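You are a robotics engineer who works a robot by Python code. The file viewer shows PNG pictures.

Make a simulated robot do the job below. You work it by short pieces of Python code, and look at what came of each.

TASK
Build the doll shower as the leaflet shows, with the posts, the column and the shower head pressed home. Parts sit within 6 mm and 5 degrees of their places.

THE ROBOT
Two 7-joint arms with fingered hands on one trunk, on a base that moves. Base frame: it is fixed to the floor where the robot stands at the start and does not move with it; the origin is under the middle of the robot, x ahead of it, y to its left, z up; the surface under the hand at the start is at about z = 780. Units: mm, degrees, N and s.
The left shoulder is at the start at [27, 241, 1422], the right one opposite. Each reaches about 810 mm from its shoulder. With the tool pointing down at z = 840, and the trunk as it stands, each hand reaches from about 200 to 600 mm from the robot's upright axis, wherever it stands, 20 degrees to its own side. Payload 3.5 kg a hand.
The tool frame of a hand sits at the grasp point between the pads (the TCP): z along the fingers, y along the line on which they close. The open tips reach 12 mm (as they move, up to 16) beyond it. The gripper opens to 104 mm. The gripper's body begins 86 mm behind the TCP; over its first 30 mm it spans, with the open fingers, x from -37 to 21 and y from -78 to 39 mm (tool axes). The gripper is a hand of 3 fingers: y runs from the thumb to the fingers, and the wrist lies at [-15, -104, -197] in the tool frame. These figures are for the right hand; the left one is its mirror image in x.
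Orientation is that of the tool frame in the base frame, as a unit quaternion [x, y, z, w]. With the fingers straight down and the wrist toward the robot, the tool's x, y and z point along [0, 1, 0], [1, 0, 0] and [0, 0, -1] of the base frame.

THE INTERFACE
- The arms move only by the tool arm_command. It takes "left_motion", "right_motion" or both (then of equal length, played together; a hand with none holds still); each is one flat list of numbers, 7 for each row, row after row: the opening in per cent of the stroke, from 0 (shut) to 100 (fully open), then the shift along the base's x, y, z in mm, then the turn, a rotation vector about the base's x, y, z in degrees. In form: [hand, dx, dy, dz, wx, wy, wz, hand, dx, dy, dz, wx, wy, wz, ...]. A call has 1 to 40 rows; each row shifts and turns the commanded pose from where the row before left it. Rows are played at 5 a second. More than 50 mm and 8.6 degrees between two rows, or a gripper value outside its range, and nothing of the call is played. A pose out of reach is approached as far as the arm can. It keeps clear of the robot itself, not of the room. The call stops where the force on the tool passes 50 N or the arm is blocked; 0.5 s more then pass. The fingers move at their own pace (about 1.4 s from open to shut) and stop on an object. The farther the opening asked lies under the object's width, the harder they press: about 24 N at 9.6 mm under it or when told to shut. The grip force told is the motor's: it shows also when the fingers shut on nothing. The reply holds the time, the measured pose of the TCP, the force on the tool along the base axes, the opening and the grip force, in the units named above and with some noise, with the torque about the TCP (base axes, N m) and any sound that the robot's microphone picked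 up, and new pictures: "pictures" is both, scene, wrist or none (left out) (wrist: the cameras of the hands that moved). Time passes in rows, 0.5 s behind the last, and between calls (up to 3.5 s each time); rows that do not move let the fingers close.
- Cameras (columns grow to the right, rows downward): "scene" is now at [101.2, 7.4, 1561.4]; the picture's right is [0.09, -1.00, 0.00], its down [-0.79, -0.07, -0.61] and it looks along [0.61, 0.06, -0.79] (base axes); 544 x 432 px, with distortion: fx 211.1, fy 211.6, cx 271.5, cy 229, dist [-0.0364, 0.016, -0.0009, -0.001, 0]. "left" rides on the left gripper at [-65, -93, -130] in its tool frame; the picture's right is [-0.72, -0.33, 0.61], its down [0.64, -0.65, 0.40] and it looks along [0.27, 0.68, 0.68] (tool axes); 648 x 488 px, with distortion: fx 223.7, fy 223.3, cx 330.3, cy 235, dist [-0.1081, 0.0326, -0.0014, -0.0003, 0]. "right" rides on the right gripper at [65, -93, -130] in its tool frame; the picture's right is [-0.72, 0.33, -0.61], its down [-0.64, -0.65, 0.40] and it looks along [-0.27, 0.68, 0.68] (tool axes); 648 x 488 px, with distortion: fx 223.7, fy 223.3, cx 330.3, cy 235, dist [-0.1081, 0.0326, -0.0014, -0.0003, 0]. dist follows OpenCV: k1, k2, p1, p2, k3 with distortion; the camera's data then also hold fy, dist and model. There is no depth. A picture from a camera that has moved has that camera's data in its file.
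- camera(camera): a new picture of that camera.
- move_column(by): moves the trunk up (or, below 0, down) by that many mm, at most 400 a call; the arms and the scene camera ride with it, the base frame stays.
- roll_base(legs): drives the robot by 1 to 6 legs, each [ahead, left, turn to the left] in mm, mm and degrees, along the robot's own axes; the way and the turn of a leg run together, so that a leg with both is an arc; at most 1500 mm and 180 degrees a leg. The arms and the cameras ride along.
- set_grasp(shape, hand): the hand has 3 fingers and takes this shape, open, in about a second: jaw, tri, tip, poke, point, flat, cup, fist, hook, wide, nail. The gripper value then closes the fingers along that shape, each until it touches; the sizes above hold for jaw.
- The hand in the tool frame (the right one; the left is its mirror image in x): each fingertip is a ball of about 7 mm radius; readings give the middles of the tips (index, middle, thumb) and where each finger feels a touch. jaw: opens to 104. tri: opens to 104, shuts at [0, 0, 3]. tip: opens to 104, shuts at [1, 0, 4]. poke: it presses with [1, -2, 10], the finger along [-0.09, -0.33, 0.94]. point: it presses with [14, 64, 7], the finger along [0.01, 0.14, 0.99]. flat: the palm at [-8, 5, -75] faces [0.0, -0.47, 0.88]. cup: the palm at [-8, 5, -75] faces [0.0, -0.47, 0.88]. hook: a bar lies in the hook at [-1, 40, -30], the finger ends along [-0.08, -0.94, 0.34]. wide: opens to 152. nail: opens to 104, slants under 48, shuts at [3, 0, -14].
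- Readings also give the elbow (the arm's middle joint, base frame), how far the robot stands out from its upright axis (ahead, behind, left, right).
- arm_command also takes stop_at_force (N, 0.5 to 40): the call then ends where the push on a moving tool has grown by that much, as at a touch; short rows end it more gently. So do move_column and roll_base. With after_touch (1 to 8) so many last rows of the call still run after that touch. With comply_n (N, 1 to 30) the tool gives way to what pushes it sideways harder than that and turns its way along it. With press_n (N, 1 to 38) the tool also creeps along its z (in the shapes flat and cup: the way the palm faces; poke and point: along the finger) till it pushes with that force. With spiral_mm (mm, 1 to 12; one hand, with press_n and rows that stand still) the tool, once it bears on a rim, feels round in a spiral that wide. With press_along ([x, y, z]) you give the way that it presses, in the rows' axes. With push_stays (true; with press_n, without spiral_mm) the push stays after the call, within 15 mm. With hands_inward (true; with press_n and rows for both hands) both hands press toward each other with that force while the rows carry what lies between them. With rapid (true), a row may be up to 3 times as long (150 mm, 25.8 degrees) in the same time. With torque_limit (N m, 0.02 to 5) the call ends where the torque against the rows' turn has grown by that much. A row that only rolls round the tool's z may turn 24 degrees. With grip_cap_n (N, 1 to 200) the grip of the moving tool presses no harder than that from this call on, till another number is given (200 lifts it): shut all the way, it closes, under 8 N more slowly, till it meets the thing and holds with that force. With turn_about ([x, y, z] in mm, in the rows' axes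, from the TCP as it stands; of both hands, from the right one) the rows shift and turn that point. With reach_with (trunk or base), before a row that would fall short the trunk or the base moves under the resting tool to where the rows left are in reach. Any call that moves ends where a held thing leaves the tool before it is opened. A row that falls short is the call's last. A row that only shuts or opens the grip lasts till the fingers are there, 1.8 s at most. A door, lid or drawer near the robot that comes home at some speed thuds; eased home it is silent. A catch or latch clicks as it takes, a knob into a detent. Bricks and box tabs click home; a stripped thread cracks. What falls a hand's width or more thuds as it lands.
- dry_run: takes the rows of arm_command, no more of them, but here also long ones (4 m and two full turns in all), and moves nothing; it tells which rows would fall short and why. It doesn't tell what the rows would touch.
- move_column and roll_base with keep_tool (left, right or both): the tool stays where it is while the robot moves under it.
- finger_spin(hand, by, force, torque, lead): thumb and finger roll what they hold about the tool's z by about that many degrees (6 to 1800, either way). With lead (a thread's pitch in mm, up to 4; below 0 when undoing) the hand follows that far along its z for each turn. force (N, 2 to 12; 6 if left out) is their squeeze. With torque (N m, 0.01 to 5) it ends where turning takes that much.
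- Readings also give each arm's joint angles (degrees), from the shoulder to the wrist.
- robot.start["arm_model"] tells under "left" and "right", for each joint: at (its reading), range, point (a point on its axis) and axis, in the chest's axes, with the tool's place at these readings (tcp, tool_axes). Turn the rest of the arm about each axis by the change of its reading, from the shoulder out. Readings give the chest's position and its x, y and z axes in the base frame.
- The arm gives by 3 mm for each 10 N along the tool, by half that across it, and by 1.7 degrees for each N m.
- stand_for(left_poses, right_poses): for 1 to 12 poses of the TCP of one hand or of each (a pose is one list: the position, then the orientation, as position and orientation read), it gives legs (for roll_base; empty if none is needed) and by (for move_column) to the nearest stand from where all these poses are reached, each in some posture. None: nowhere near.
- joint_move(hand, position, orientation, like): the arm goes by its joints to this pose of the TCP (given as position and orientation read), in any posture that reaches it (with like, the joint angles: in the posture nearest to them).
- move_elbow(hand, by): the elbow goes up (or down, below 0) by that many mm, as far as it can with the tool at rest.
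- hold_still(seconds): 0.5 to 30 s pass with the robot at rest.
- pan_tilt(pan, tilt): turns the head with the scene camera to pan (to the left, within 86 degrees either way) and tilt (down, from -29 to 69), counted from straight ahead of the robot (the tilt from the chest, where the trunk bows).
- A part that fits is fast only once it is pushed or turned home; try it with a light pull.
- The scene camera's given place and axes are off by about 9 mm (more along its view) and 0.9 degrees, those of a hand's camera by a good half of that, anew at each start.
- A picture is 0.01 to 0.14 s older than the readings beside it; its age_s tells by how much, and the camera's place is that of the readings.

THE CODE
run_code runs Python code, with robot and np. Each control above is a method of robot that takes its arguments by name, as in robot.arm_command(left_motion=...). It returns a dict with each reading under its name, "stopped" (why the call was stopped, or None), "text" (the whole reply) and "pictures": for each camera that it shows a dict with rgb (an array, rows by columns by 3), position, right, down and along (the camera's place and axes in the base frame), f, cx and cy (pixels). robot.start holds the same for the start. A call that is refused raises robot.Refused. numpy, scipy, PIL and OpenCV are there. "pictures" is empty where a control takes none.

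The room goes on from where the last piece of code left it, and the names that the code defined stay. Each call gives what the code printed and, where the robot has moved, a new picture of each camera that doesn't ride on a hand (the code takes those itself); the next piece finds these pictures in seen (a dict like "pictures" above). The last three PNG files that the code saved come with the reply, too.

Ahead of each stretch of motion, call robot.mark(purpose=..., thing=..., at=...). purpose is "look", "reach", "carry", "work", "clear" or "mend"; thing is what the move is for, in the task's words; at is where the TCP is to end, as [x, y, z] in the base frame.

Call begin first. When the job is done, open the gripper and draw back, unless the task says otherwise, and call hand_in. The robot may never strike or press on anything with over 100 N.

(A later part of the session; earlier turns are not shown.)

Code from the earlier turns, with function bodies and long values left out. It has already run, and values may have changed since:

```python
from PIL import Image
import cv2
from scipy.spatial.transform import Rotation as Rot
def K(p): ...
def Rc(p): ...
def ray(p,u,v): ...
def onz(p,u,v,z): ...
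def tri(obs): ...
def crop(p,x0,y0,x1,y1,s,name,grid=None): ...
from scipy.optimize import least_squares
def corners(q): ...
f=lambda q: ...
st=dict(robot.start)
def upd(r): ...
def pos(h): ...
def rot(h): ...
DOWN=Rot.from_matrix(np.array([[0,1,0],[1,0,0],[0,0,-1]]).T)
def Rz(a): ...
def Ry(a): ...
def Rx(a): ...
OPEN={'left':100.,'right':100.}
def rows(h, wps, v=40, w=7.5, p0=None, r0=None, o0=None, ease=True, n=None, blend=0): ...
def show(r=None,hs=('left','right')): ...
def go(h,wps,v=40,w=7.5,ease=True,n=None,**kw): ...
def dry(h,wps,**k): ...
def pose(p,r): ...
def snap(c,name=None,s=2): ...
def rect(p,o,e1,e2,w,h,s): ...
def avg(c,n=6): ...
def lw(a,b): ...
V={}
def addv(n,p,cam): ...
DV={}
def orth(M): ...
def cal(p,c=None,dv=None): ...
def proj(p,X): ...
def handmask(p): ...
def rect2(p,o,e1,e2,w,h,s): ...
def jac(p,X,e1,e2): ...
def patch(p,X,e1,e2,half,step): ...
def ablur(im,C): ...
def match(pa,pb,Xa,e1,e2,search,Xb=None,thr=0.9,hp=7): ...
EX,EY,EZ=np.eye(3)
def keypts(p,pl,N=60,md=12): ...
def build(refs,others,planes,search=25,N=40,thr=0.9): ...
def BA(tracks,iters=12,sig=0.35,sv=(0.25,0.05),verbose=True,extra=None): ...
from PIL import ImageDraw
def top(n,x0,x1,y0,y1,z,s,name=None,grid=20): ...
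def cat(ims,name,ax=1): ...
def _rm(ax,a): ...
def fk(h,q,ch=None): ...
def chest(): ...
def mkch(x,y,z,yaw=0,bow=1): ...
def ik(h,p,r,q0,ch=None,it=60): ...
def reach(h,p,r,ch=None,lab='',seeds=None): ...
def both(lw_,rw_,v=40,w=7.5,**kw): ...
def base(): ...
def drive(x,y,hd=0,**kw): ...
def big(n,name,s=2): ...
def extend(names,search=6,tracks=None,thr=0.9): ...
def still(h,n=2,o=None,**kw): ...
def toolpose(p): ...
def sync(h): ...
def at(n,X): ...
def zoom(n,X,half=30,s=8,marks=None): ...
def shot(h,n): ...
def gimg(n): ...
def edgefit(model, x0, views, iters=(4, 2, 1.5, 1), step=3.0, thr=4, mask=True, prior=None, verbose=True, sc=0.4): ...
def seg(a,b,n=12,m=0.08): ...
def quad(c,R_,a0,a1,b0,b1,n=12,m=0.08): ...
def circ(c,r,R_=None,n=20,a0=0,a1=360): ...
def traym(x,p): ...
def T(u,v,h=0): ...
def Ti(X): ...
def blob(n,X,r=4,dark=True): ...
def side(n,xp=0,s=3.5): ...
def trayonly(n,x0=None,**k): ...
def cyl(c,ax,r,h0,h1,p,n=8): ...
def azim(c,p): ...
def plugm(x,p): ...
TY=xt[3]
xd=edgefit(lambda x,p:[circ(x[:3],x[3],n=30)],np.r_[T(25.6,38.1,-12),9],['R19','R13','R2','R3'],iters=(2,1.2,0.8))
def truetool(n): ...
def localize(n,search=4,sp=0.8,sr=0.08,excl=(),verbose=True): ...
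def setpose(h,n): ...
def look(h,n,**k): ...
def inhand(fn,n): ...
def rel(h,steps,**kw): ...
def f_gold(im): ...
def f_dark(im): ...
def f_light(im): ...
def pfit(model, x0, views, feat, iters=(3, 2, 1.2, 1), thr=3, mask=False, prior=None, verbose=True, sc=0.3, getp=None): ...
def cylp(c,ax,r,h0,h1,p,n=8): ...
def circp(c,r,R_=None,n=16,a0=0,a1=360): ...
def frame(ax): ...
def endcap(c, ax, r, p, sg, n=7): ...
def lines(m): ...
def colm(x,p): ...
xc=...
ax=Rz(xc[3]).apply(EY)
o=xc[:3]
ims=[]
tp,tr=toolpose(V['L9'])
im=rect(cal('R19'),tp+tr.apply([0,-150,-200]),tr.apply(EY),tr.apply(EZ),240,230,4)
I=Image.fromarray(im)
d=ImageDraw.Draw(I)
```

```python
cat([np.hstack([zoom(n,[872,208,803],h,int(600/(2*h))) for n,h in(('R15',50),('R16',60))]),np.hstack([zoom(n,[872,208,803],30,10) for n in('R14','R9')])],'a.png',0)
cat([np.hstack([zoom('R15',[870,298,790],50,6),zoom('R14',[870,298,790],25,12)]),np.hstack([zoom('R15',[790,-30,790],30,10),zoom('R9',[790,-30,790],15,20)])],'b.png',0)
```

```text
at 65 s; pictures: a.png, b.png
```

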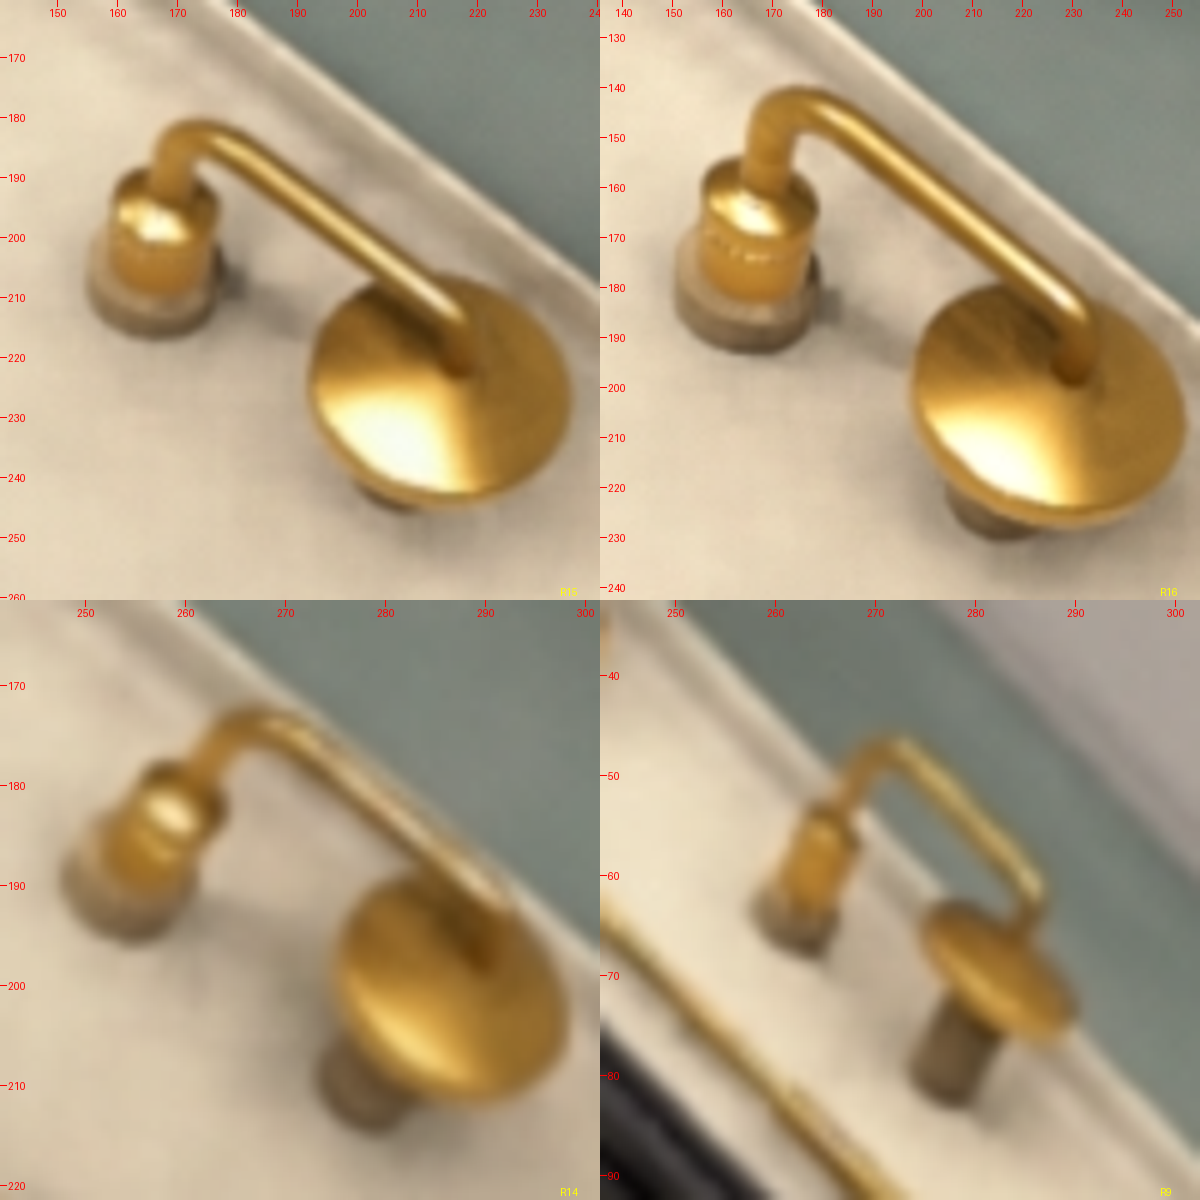

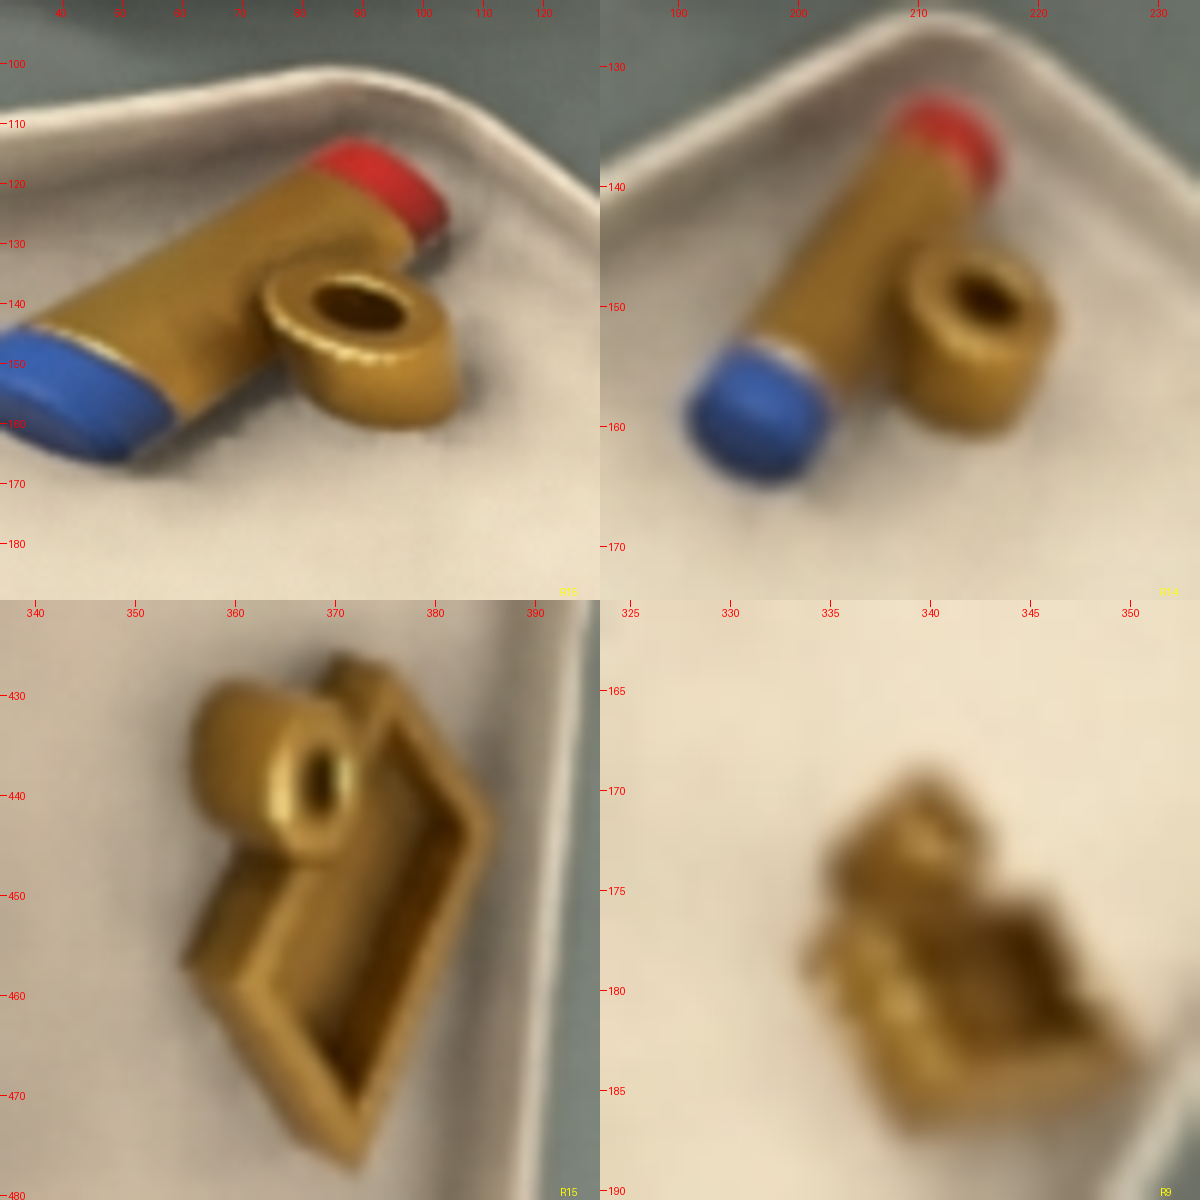

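```python
C=cal
print('socket top',tri([(C('R15'),168.3,195),(C('R16'),167.5,162.5),(C('R14'),259.7,181.5)]))
print('disc centre',tri([(C('R15'),214,225),(C('R16'),225.3,203),(C('R14'),286.5,200),(C('R9'),282.5,69.5)]))
print('ring top',tri([(C('R15'),89.5,140.5),(C('R14'),215.6,149.3)]), 'dish ring top',tri([(C('R15'),368.3,438.8),(C('R9'),340,172.5),(C('R'),255.7,203)]))
def headm(x,p,shape):
    # x: socket axis x,y, z of socket bottom, yaw (direction to the disc), optional tilts; shape: dims
    R_=Rz(x[3]) if len(x)==4 else Rot.from_rotvec(np.radians([x[4],x[5],0]))*Rz(x[3]); c=np.array(x[:3]); ez=R_.apply(EZ); e=R_.apply(EX)
    rs,hs,La,ha,rp,rd,hd=shape
    out=cylp(c,ez,rs,3,hs-2,p,5)+cylp(c,ez,rp,hs+6,ha-3,p,3)+cylp(c+ez*ha,e,rp,5,La-14,p,8)+[circp(c+e*La+ez*hd,rd,R_,30)]
    return out
xh=pfit(lambda x,p:headm(x[:4],p,x[4:]),[871,228,787,-88,6,14,40,32,2.3,16,14],['R14','R15','R16','R18'],f_gold,prior=[3,3,0.01,5,1,0.01,3,5,1,2,5],iters=(4,3,2,1.2,1))
cat([np.hstack([zoom(n,[872,208,803],h,int(600/(2*h)),lines(headm(xh[:4],cal(n),xh[4:]))) for n,h in(('R15',50),('R16',60))]),np.hstack([zoom(n,[872,208,803],30,10,lines(headm(xh[:4],cal(n),xh[4:]))) for n in('R14','R9')])],'a.png',0)
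```

```text
socket top (array([870.9, 227.3, 803.3]), array([0.1, 0.9, 0.8]))
disc centre (array([872.3, 187.7, 808. ]), array([0.2, 1.2, 1.1, 0.8]))
ring top (array([870.9, 291.5, 796.4]), array([0.2, 0.2])) dish ring top (array([797.9, -27. , 791.2]), array([1. , 0.3, 0.8]))
fit [873.89 228.81 787.   -87.32   6.46  14.    40.58  31.97   2.14  16.14  16.45] sd [0.25 0.19 0.01 0.34 0.06 0.01 0.16 0.31 0.03 0.06 0.39] n 177 med 0.23
at 65 s; pictures: a.png
```

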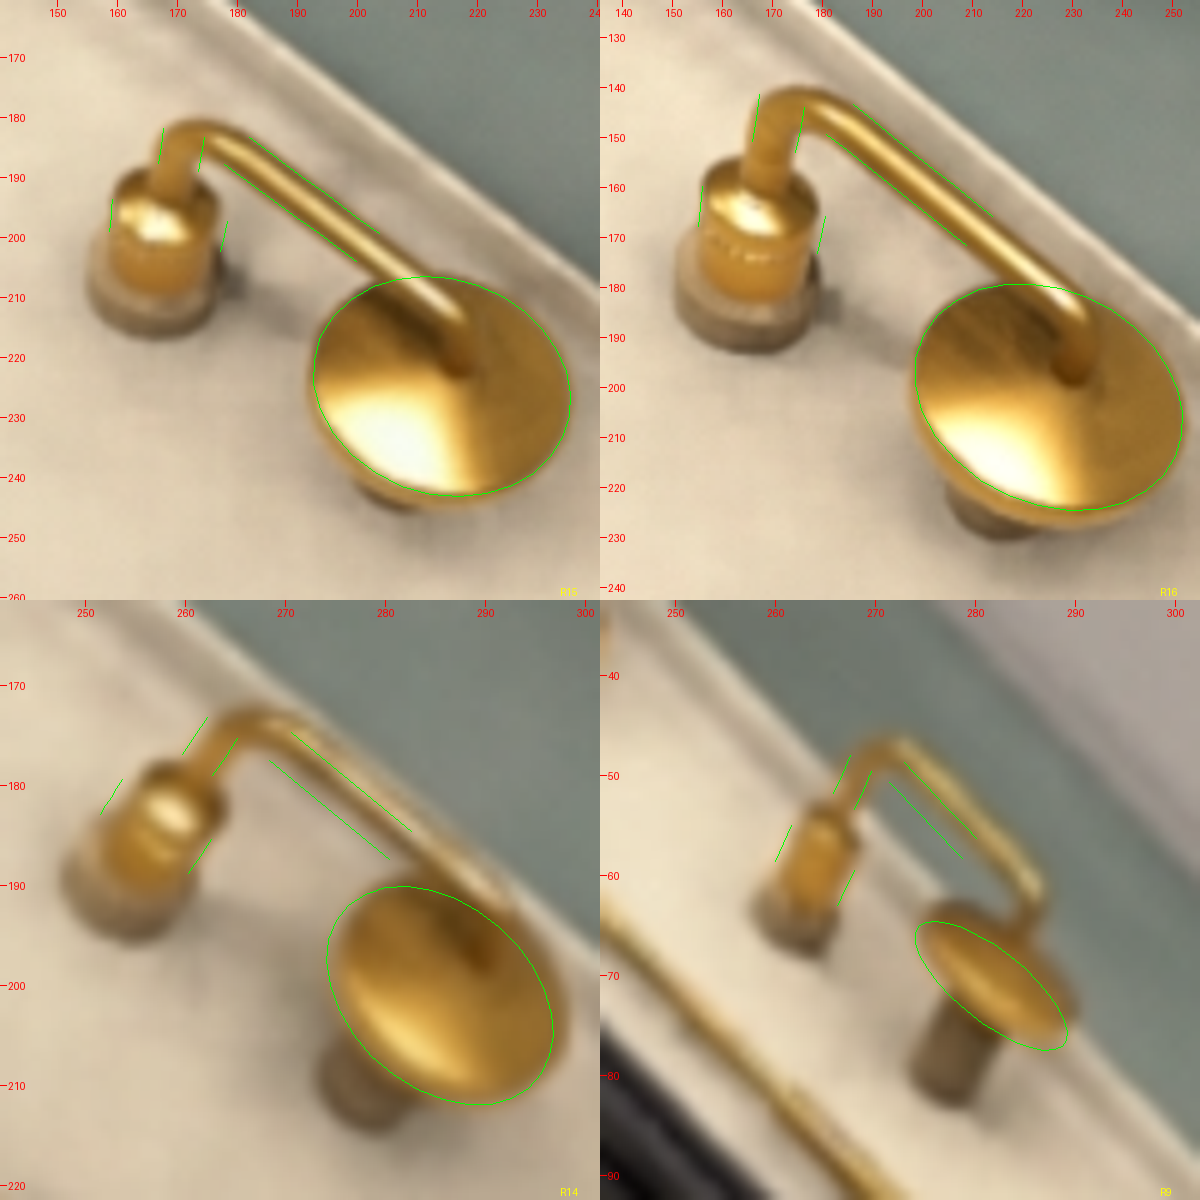

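```python
Rc_=Rz(xc[3])*DOWN
axc=Rz(xc[3]).apply(EY); gc=xc[:3]+axc*155; print(gc)
robot.mark(purpose='reach',thing='column',at=[gc[0],gc[1],796])
sync('right')
go('right',[([620,420,880],Rz(95)*DOWN,50),([gc[0]-15,gc[1]+15,880],Rc_,100)])
r=upd(robot.set_grasp(shape='jaw',hand='right')); OPEN['right']=100
shot('right','R26')
go('right',[([gc[0],gc[1],850],Rc_,30,10),([gc[0],gc[1],818],Rc_,16,10)])
still('right',1)
tp,tr=look('right','R27'); print(tp,st['right_fingertips'])
def cole(x,p): return colm(np.r_[x[:2],xc[2],x[2],xc[4:]],p)
x27=pfit(cole,np.r_[xc[:2],xc[3]],['R27'],f_gold,mask=True); print(tr.inv().apply(np.r_[x27[:2],xc[2]]+Rz(x27[2]).apply(EY)*155-tp))
big('R27','a.png')
```

```text
[819.  162.1 786.3]
t 69.3 stopped None
right [806.2 174.8 879.8] rv [ 0.1 -0.1  2.4] F [-0.5, -0.8, -0.2] M [0.02, 0.01, 0.01] w 95.8 gf 0.0 J [75.3, 28.0, -78.3, 76.6, 42.2, -61.5, 53.2]
t 73.2 stopped None
right [819.5 161.3 817.2] rv [0.2 0.  2.4] F [-0.9, -0.2, 0.3] M [0.0, 0.01, -0.01] w 17.0 gf 0.0 J [70.2, 24.3, -78.6, 64.3, 40.2, -51.6, 49.3]
t 73.5 stopped None
right [819.5 161.3 817.2] rv [0.2 0.  2.4] F [0.7, -0.2, -0.3] M [0.0, -0.04, -0.02] w 16.9 gf 0.0 J [70.2, 24.3, -78.6, 64.3, 40.2, -51.6, 49.3]
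loc R27 31 med 0.66 [-0.02 -0.09  1.33  0.03 -0.02 -0.05] sd [0.23 0.22 0.15]
[820.4 161.7 816.8] [[5.7, 14.1, 3.1], [-10.7, 14.9, 4.8], [-0.4, -16.5, 3.9]]
fit [827.29   7.87   2.52] sd [0.14 0.12 0.04] n 67 med 0.27
[ 0.9  0.2 30.5]
at 74 s; pictures: scene, a.png
```

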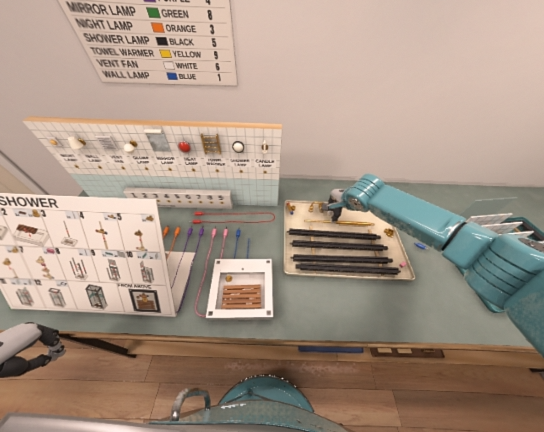

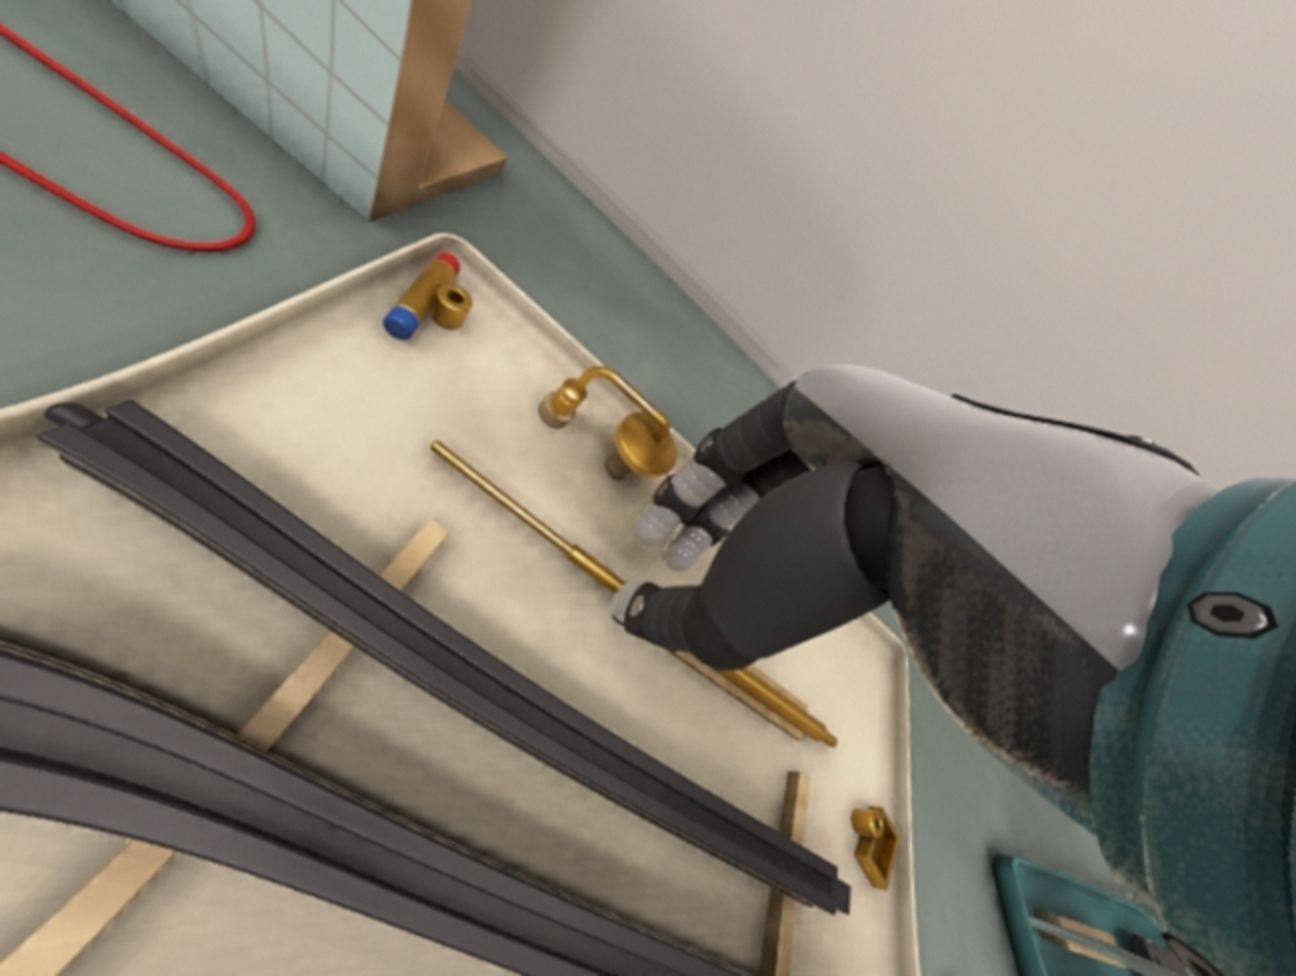

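```python
DV.pop('R27')
rel('right',[[0.2,0,-7],[0,0,-7]]+[[0,0,-2]]*7,stop_at_force=3)
shot('right','R28'); print(pos('right'),st['right_fingertips'],st.get('right_touch'))
cat([zoom('R28',pos('right'),60,9)],'a.png')
```

```text
t 75.8 stopped stopped in row 8 (right hand): the force on the tool changed by as much as was asked; the commanded pose now lies on the row's line, as far along as the tool got
right [820.8 161.2 796.7] rv [0.2 0.  2.4] F [-0.2, 0.6, 0.3] M [0.01, 0.01, -0.03] w 18.3 gf 0.2 J [69.2, 22.6, -80.6, 60.4, 39.8, -48.0, 49.9]
[817.4 162.3 794.9] [[5.7, 14.1, 3.1], [-11.1, 15.4, 3.2], [-0.4, -16.5, 3.9]] [None, None, [4.0, -19.3, 12.5]]
at 76 s; pictures: scene, a.png
```

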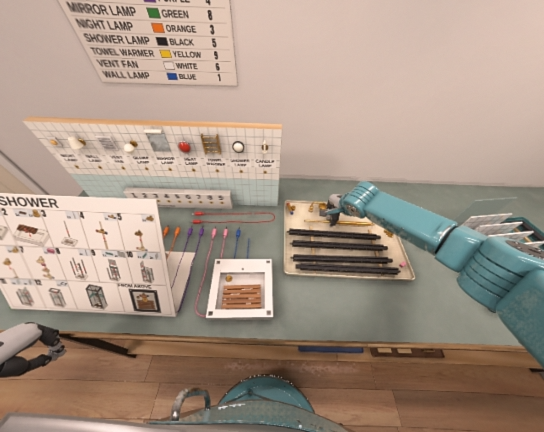

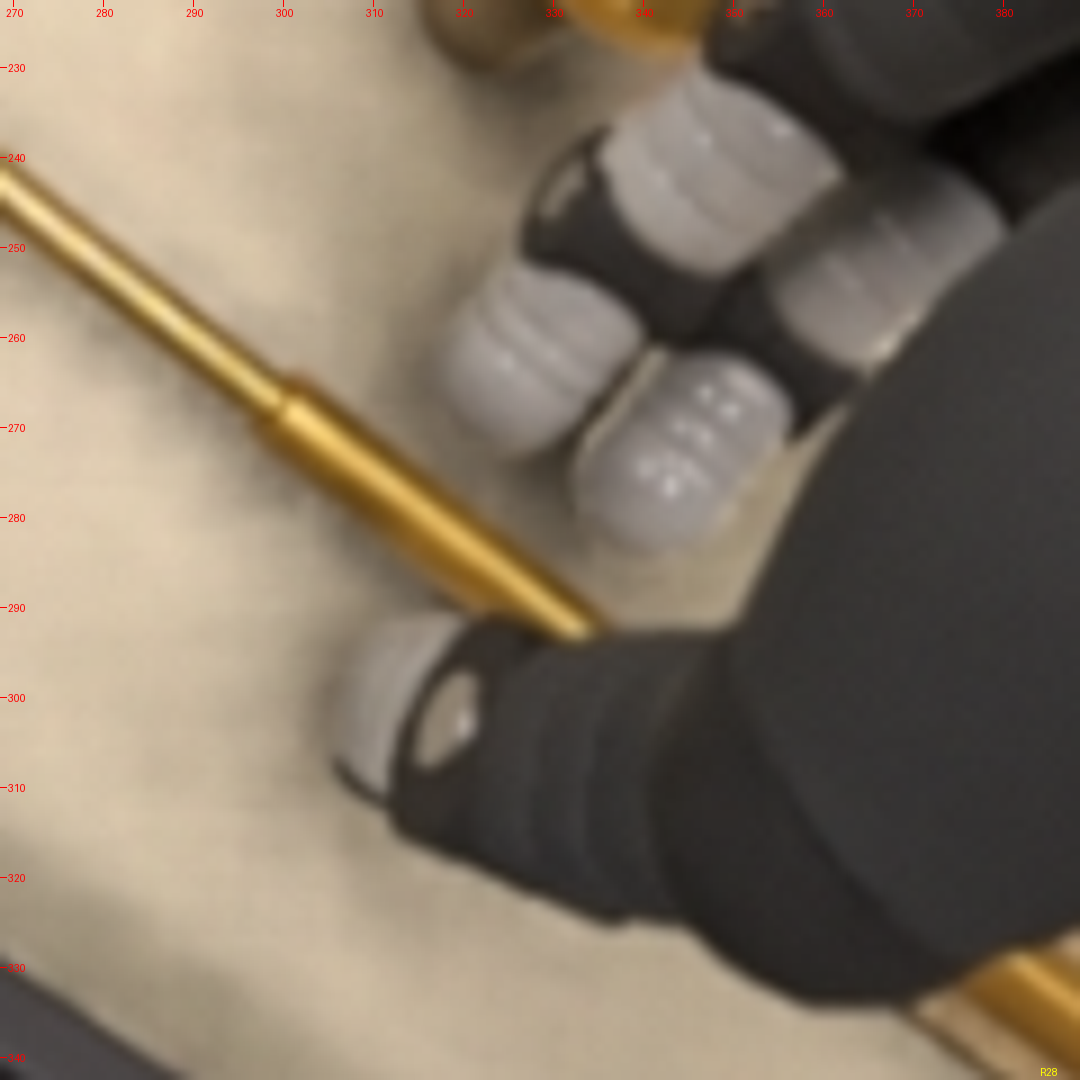

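```python
r=still('right',3,o=0,grip_cap_n=18,press_n=2); print(st['right_fingertips'],st.get('right_touch'))
shot('right','R29')
robot.mark(purpose='carry',thing='column',at=list(T(50,0,160)))
rel('right',[[0,0,4],[0,0,8],[0,0,8],[0,0,8]])
shot('right','R30'); print(st['right_fingertips'],st.get('right_touch'))
big('R30','b.png')
cat([zoom(n,toolpose(V[n])[0],40,8) for n in('R29','R30')],'a.png')
```

```text
t 77.9 stopped None
right [820.9 161.2 796.9] rv [0.2 0.  2.4] F [-0.7, 0.1, 1.4] M [0.02, 0.0, 0.03] w 2.5 gf 4.7 J [69.2, 22.6, -80.5, 60.3, 39.9, -48.0, 49.8]
[[4.6, 7.1, 4.1], [-11.2, 6.8, 2.9], [-0.2, -8.1, 2.9]] [[4.8, 2.2, 5.7], [-10.6, 1.7, 6.2], [0.0, -4.4, 6.0]]
t 79.1 stopped stopped in row 4 (right hand): the held thing left the tool; the commanded pose is now the measured one
right [818.5 161.1 809.3] rv [0.2 0.  2.4] F [0.2, 0.1, 0.1] M [-0.03, 0.0, -0.02] w 0.0 gf 17.3 J [70.0, 23.8, -79.8, 63.0, 40.2, -50.2, 49.8]
[[6.2, 4.2, 4.4], [-11.6, 3.9, 2.5], [-1.4, -3.7, 1.5]] [[4.8, 2.2, 5.7], [-10.6, 1.7, 6.2], [0.0, -4.4, 6.0]]
at 79 s; pictures: scene, b.png, a.png
```

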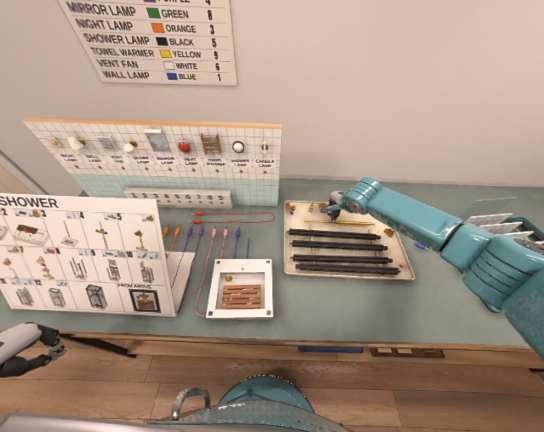

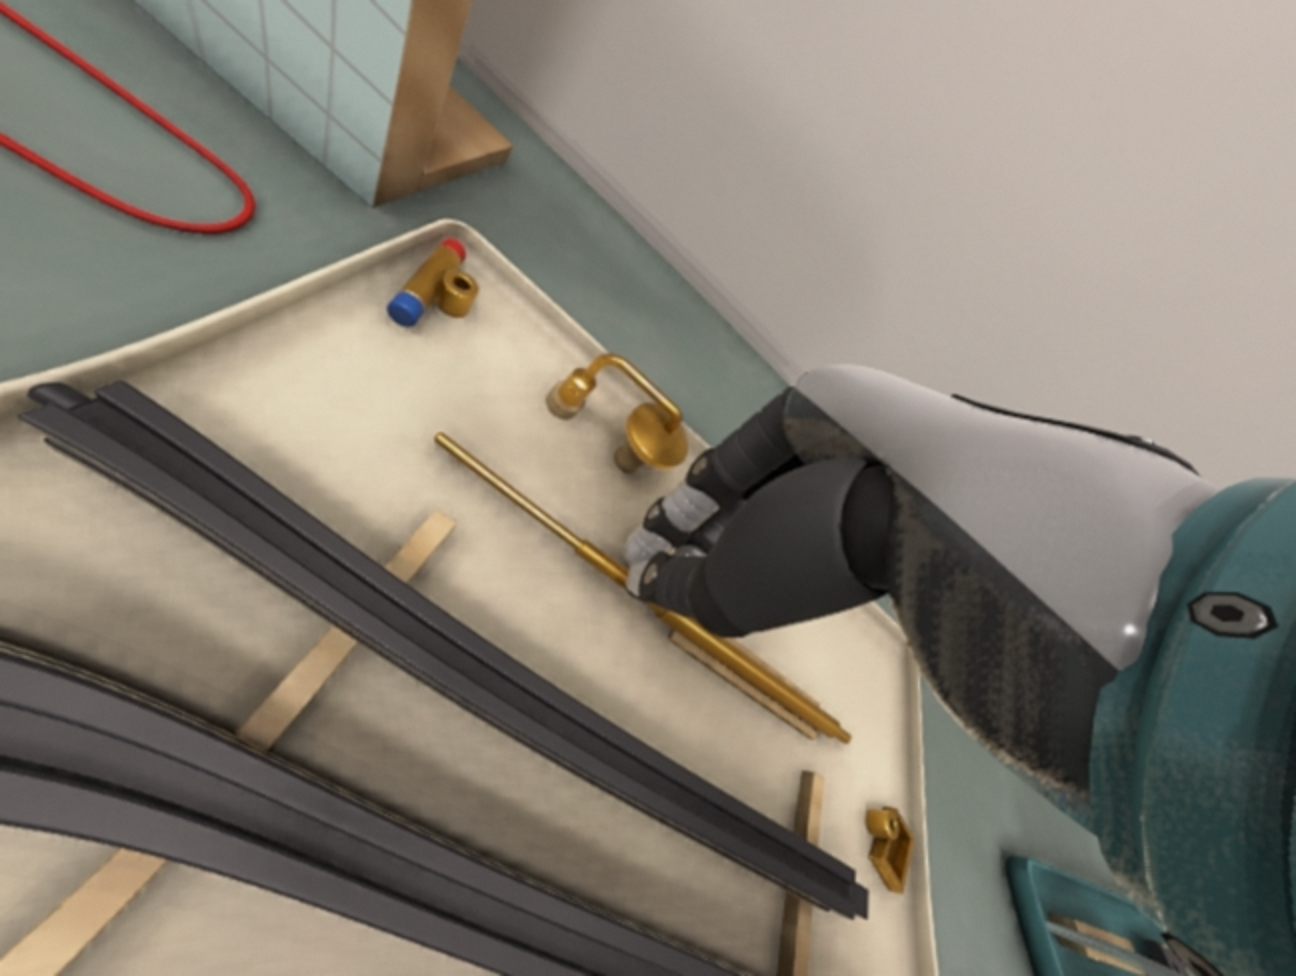

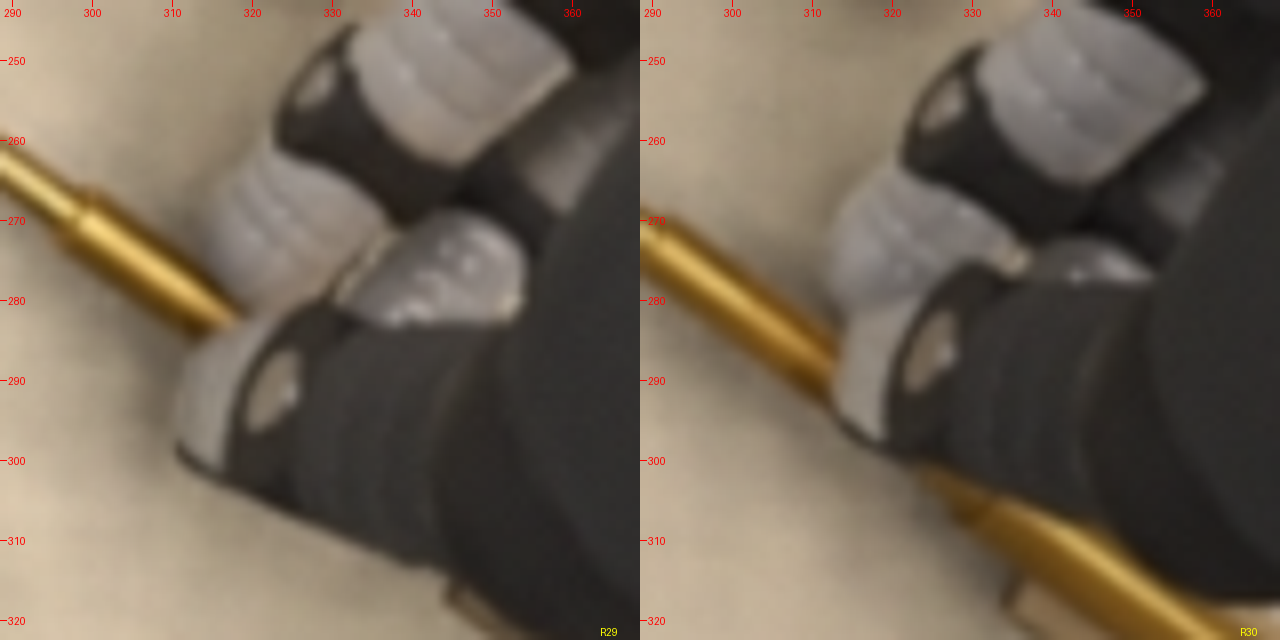

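```python
robot.mark(purpose='mend',thing='column',at=[819,150,790])
sync('right')
gc=xc[:3]+axc*146
go('right',[([gc[0],gc[1]-3,852],Rc_,40)],v=20)
r=upd(robot.set_grasp(shape='nail',hand='right')); OPEN['right']=100; print(st['right_fingertips'])
go('right',[([gc[0],gc[1]-3,845],Rc_,16)],n=2,ease=False)
still('right',4); print(st['right_fingertips'])
shot('right','R31'); addv('S10',snap('scene'),'scene')
big('R31','b.png')
tp,tr=toolpose(V['R31'])
cat([zoom('R31',tp,60,9,[tp+tr.apply(t) for t in st['right_fingertips']])],'a.png')
```

```text
t 80.4 stopped None
right [819.8 150.7 851.7] rv [0.2 0.  2.4] F [0.5, -0.4, 0.5] M [0.0, -0.02, 0.0] w 35.6 gf 0.1 J [72.9, 27.6, -77.8, 69.3, 42.8, -55.3, 48.3]
[[-0.2, 58.2, 2.6], [-8.9, -1.6, -43.5], [-0.1, -59.4, 2.2]]
t 82.2 stopped None
right [819.9 149.2 846.3] rv [0.2 0.  2.4] F [-0.7, 0.2, -0.3] M [-0.01, 0.01, -0.01] w 50.2 gf 0.1 J [72.4, 27.3, -77.9, 68.4, 42.5, -54.5, 48.2]
t 83.7 stopped None
right [819.9 149.4 846.3] rv [0.2 0.  2.4] F [0.0, -0.3, -0.4] M [0.03, 0.02, 0.0] w 17.1 gf 0.1 J [72.4, 27.3, -77.9, 68.4, 42.5, -54.5, 48.2]
[[3.4, 14.8, -13.6], [-8.6, -3.9, -47.3], [1.5, -15.5, -14.6]]
at 84 s; pictures: scene, b.png, a.png
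```

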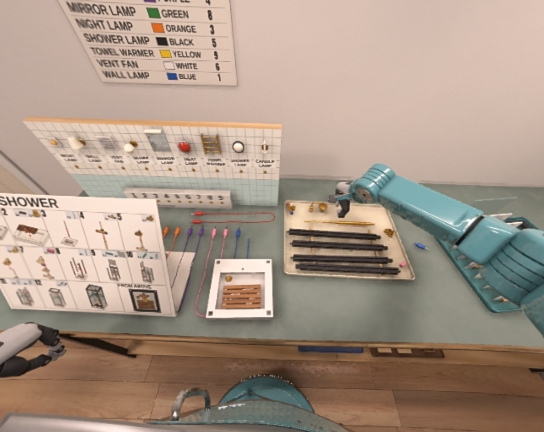

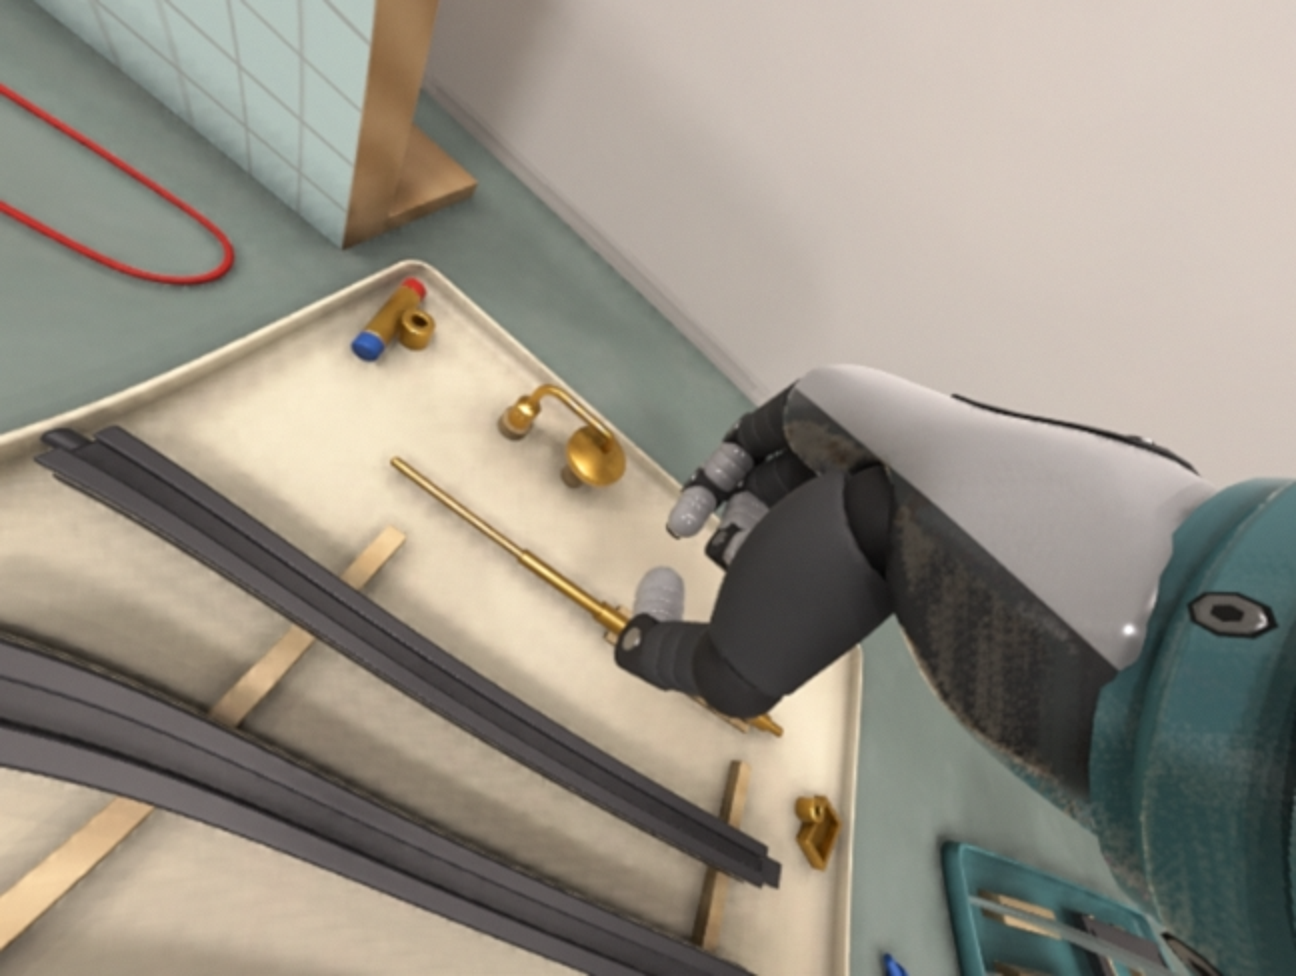

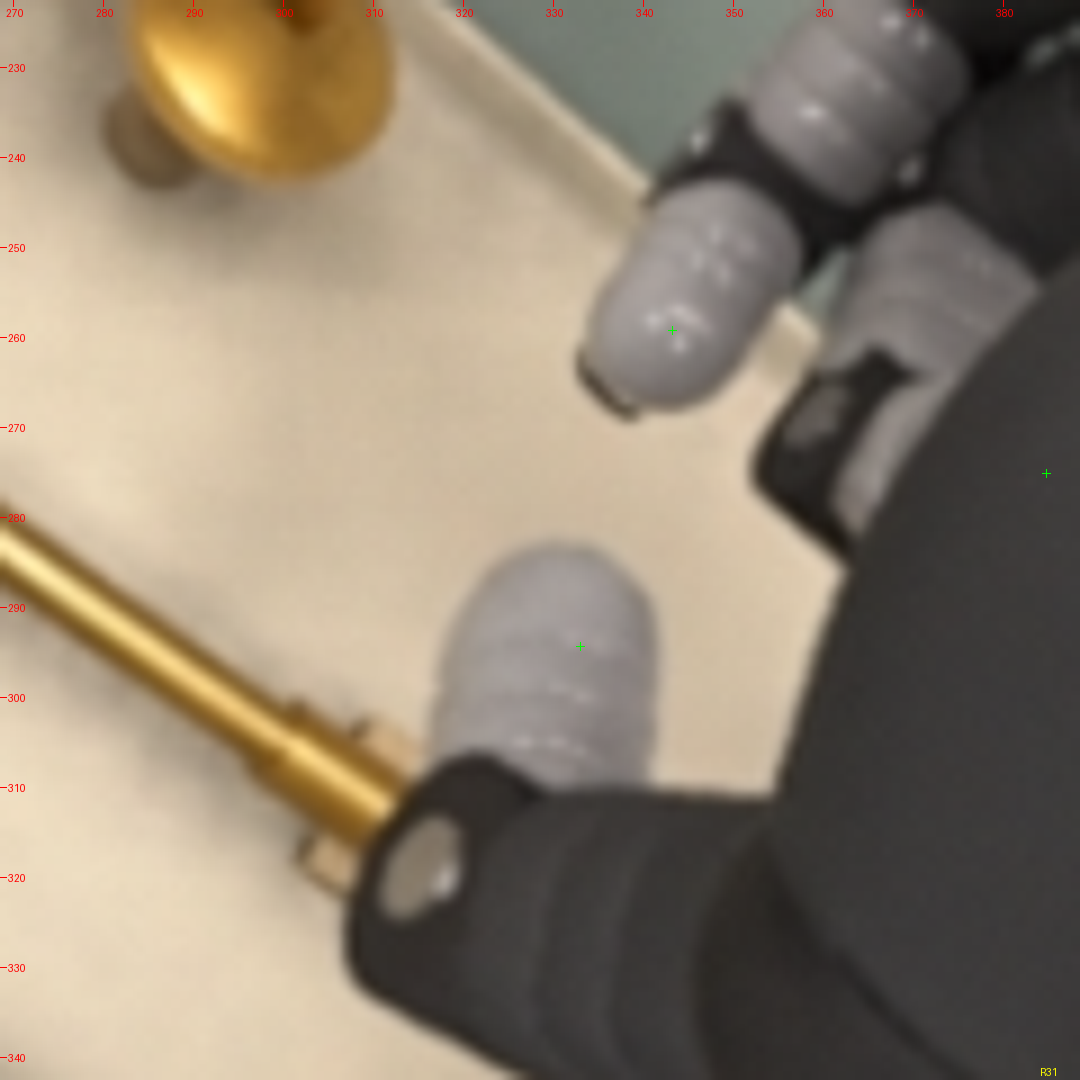

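```python
gc=xc[:3]+axc*140.5+[0.5,0,0]
go('right',[([gc[0],gc[1],815],Rc_,16),([gc[0],gc[1],800],Rc_,16,8)],v=15)
shot('right','R32'); tp,tr=toolpose(V['R32']); print(tp)
x27=pfit(cole,np.r_[xc[:2],xc[3]],['R32'],f_gold,mask=True); print(tr.inv().apply(np.r_[x27[:2],xc[2]]+Rz(x27[2]).apply(EY)*143-tp))
cat([zoom('R32',tp,80,7,[tp+tr.apply(t) for t in st['right_fingertips']])],'a.png')
```

```text
t 85.0 stopped None
right [820.2 148.5 800.4] rv [-0.4 -0.1  2.1] F [-0.6, 0.6, 0.0] M [0.01, 0.02, 0.0] w 17.2 gf 0.0 J [68.4, 24.1, -78.3, 61.4, 39.2, -49.1, 48.4]
[818.8 147.7 798.7]
fit [826.06   6.31   2.97] sd [0.11 0.08 0.03] n 66 med 0.19
[ 1.5 -0.1 12.4]
at 85 s; pictures: scene, a.png
```

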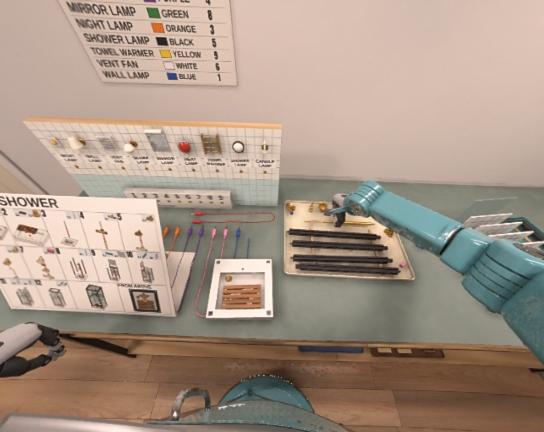

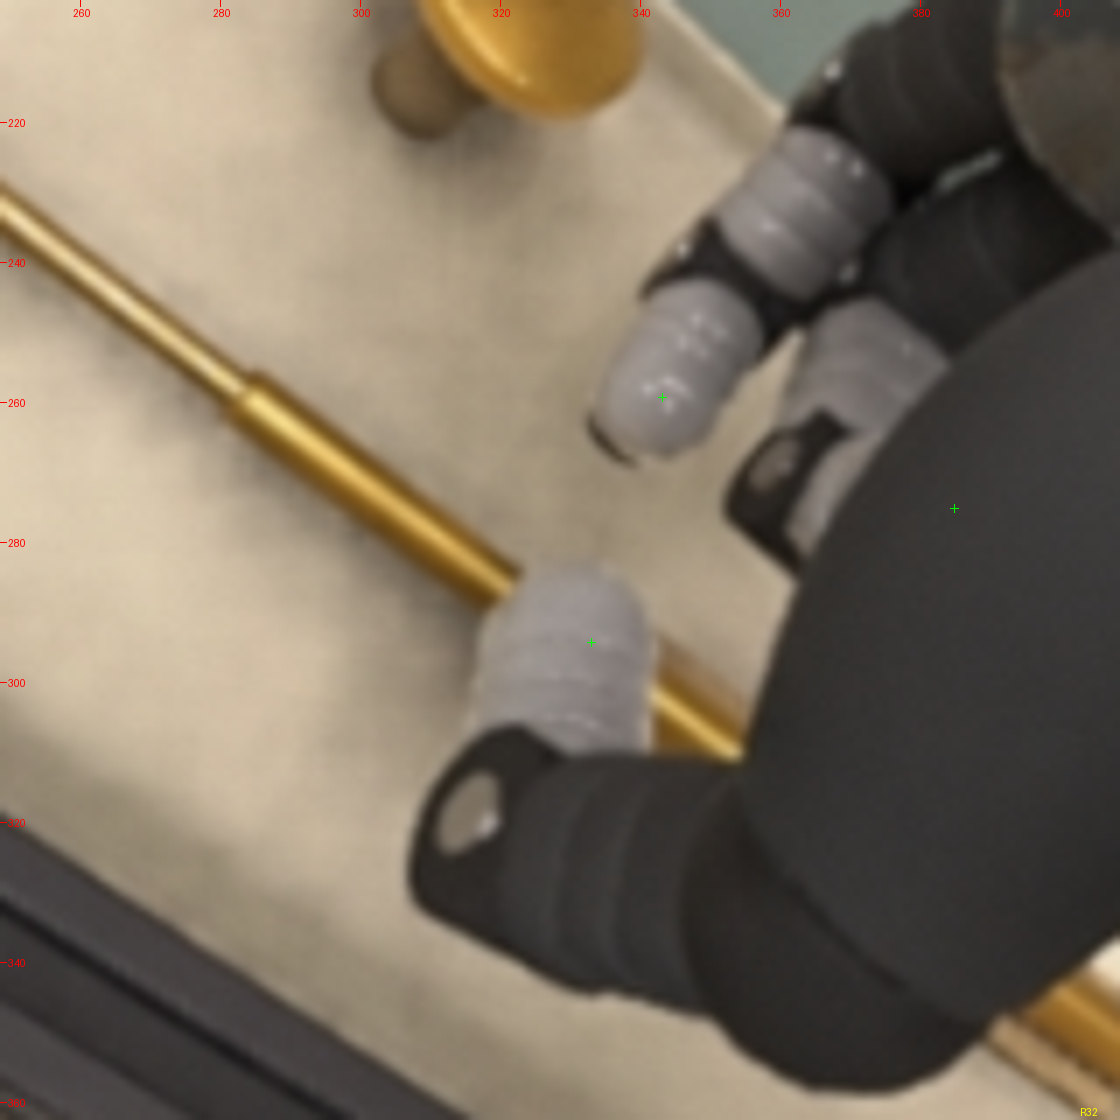

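```python
rel('right',[[0,-0.5,-6],[0,0,-6]]+[[0,0,-2]]*7,stop_at_force=3)
print(st['right_fingertips'],st.get('right_touch'))
shot('right','R33')
cat([zoom('R33',pos('right'),70,8)],'a.png')
```

```text
t 87.6 stopped stopped in row 9 (right hand): the force on the tool changed by as much as was asked; the commanded pose now lies on the row's line, as far along as the tool got
right [821.7 148.5 776.5] rv [-0.4 -0.2  2.1] F [-0.6, 0.7, 0.8] M [0.02, -0.02, 0.02] w 16.9 gf 0.1 J [67.5, 22.3, -80.3, 57.0, 39.1, -45.2, 48.8]
[[3.4, 14.8, -13.6], [-8.6, -3.9, -47.3], [1.5, -15.5, -14.6]] [[5.8, 12.4, -5.9], None, None]
at 88 s; pictures: scene, a.png
```

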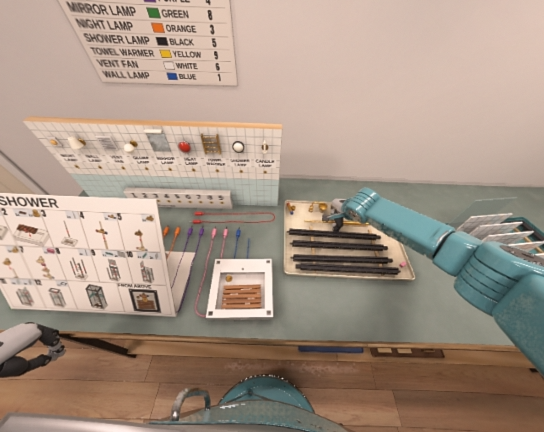

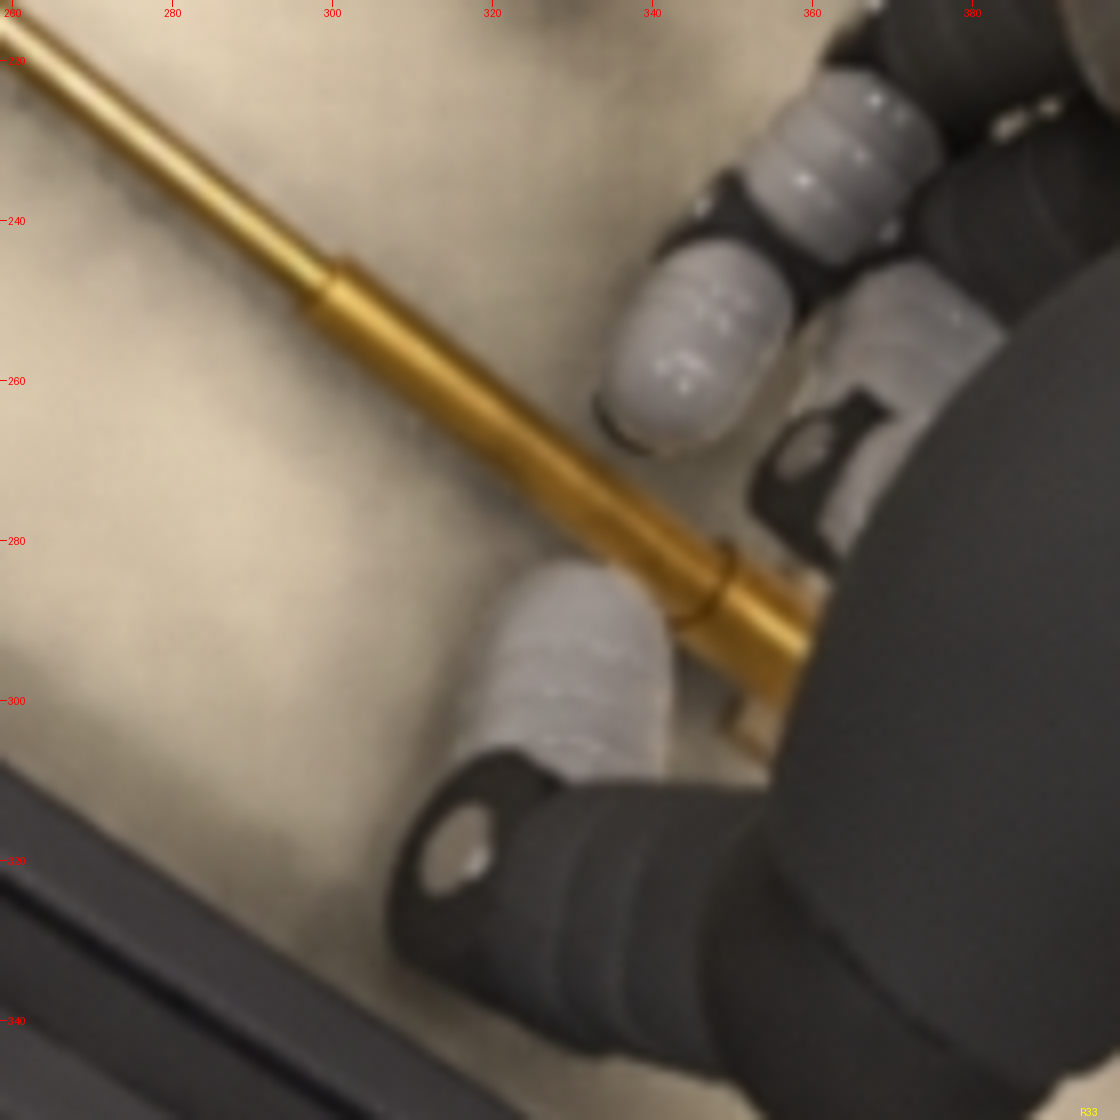

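```python
r=still('right',3,o=0,grip_cap_n=5,press_n=3); print(st['right_fingertips'],st.get('right_touch'))
shot('right','R34')
robot.mark(purpose='carry',thing='column',at=list(T(50,0,160)))
rel('right',[[0,0,4],[0,0,8],[0,0,8]])
shot('right','R35'); print(st['right_fingertips'],st.get('right_touch')); addv('S11',snap('scene'),'scene')
big('R35','b.png')
cat([zoom(n,toolpose(V[n])[0],40,8) for n in('R34','R35')],'a.png')
```

```text
t 90.1 stopped None
right [822.2 148.  776.1] rv [-0.4 -0.2  2.1] F [1.2, -0.2, 3.3] M [0.07, -0.02, 0.0] w 4.3 gf 5.6 J [67.4, 22.1, -80.2, 56.7, 39.1, -45.1, 48.6]
[[3.9, 6.8, -13.8], [-8.7, -3.3, -57.2], [3.6, -9.9, -16.2]] [[5.4, 4.5, -10.8], None, [3.4, -3.8, -14.1]]
t 91.0 stopped None
right [819.1 146.4 795.5] rv [-0.4 -0.2  2.1] F [0.3, 0.2, -0.3] M [0.01, 0.05, 0.02] w 2.1 gf 5.0 J [68.5, 24.0, -79.4, 61.0, 39.3, -48.2, 49.1]
[[3.5, 6.9, -13.2], [-8.7, -3.3, -57.2], [2.9, -10.3, -14.2]] [[2.7, 2.0, -9.1], None, [3.3, -3.6, -11.2]]
at 91 s; pictures: scene, b.png, a.png
```

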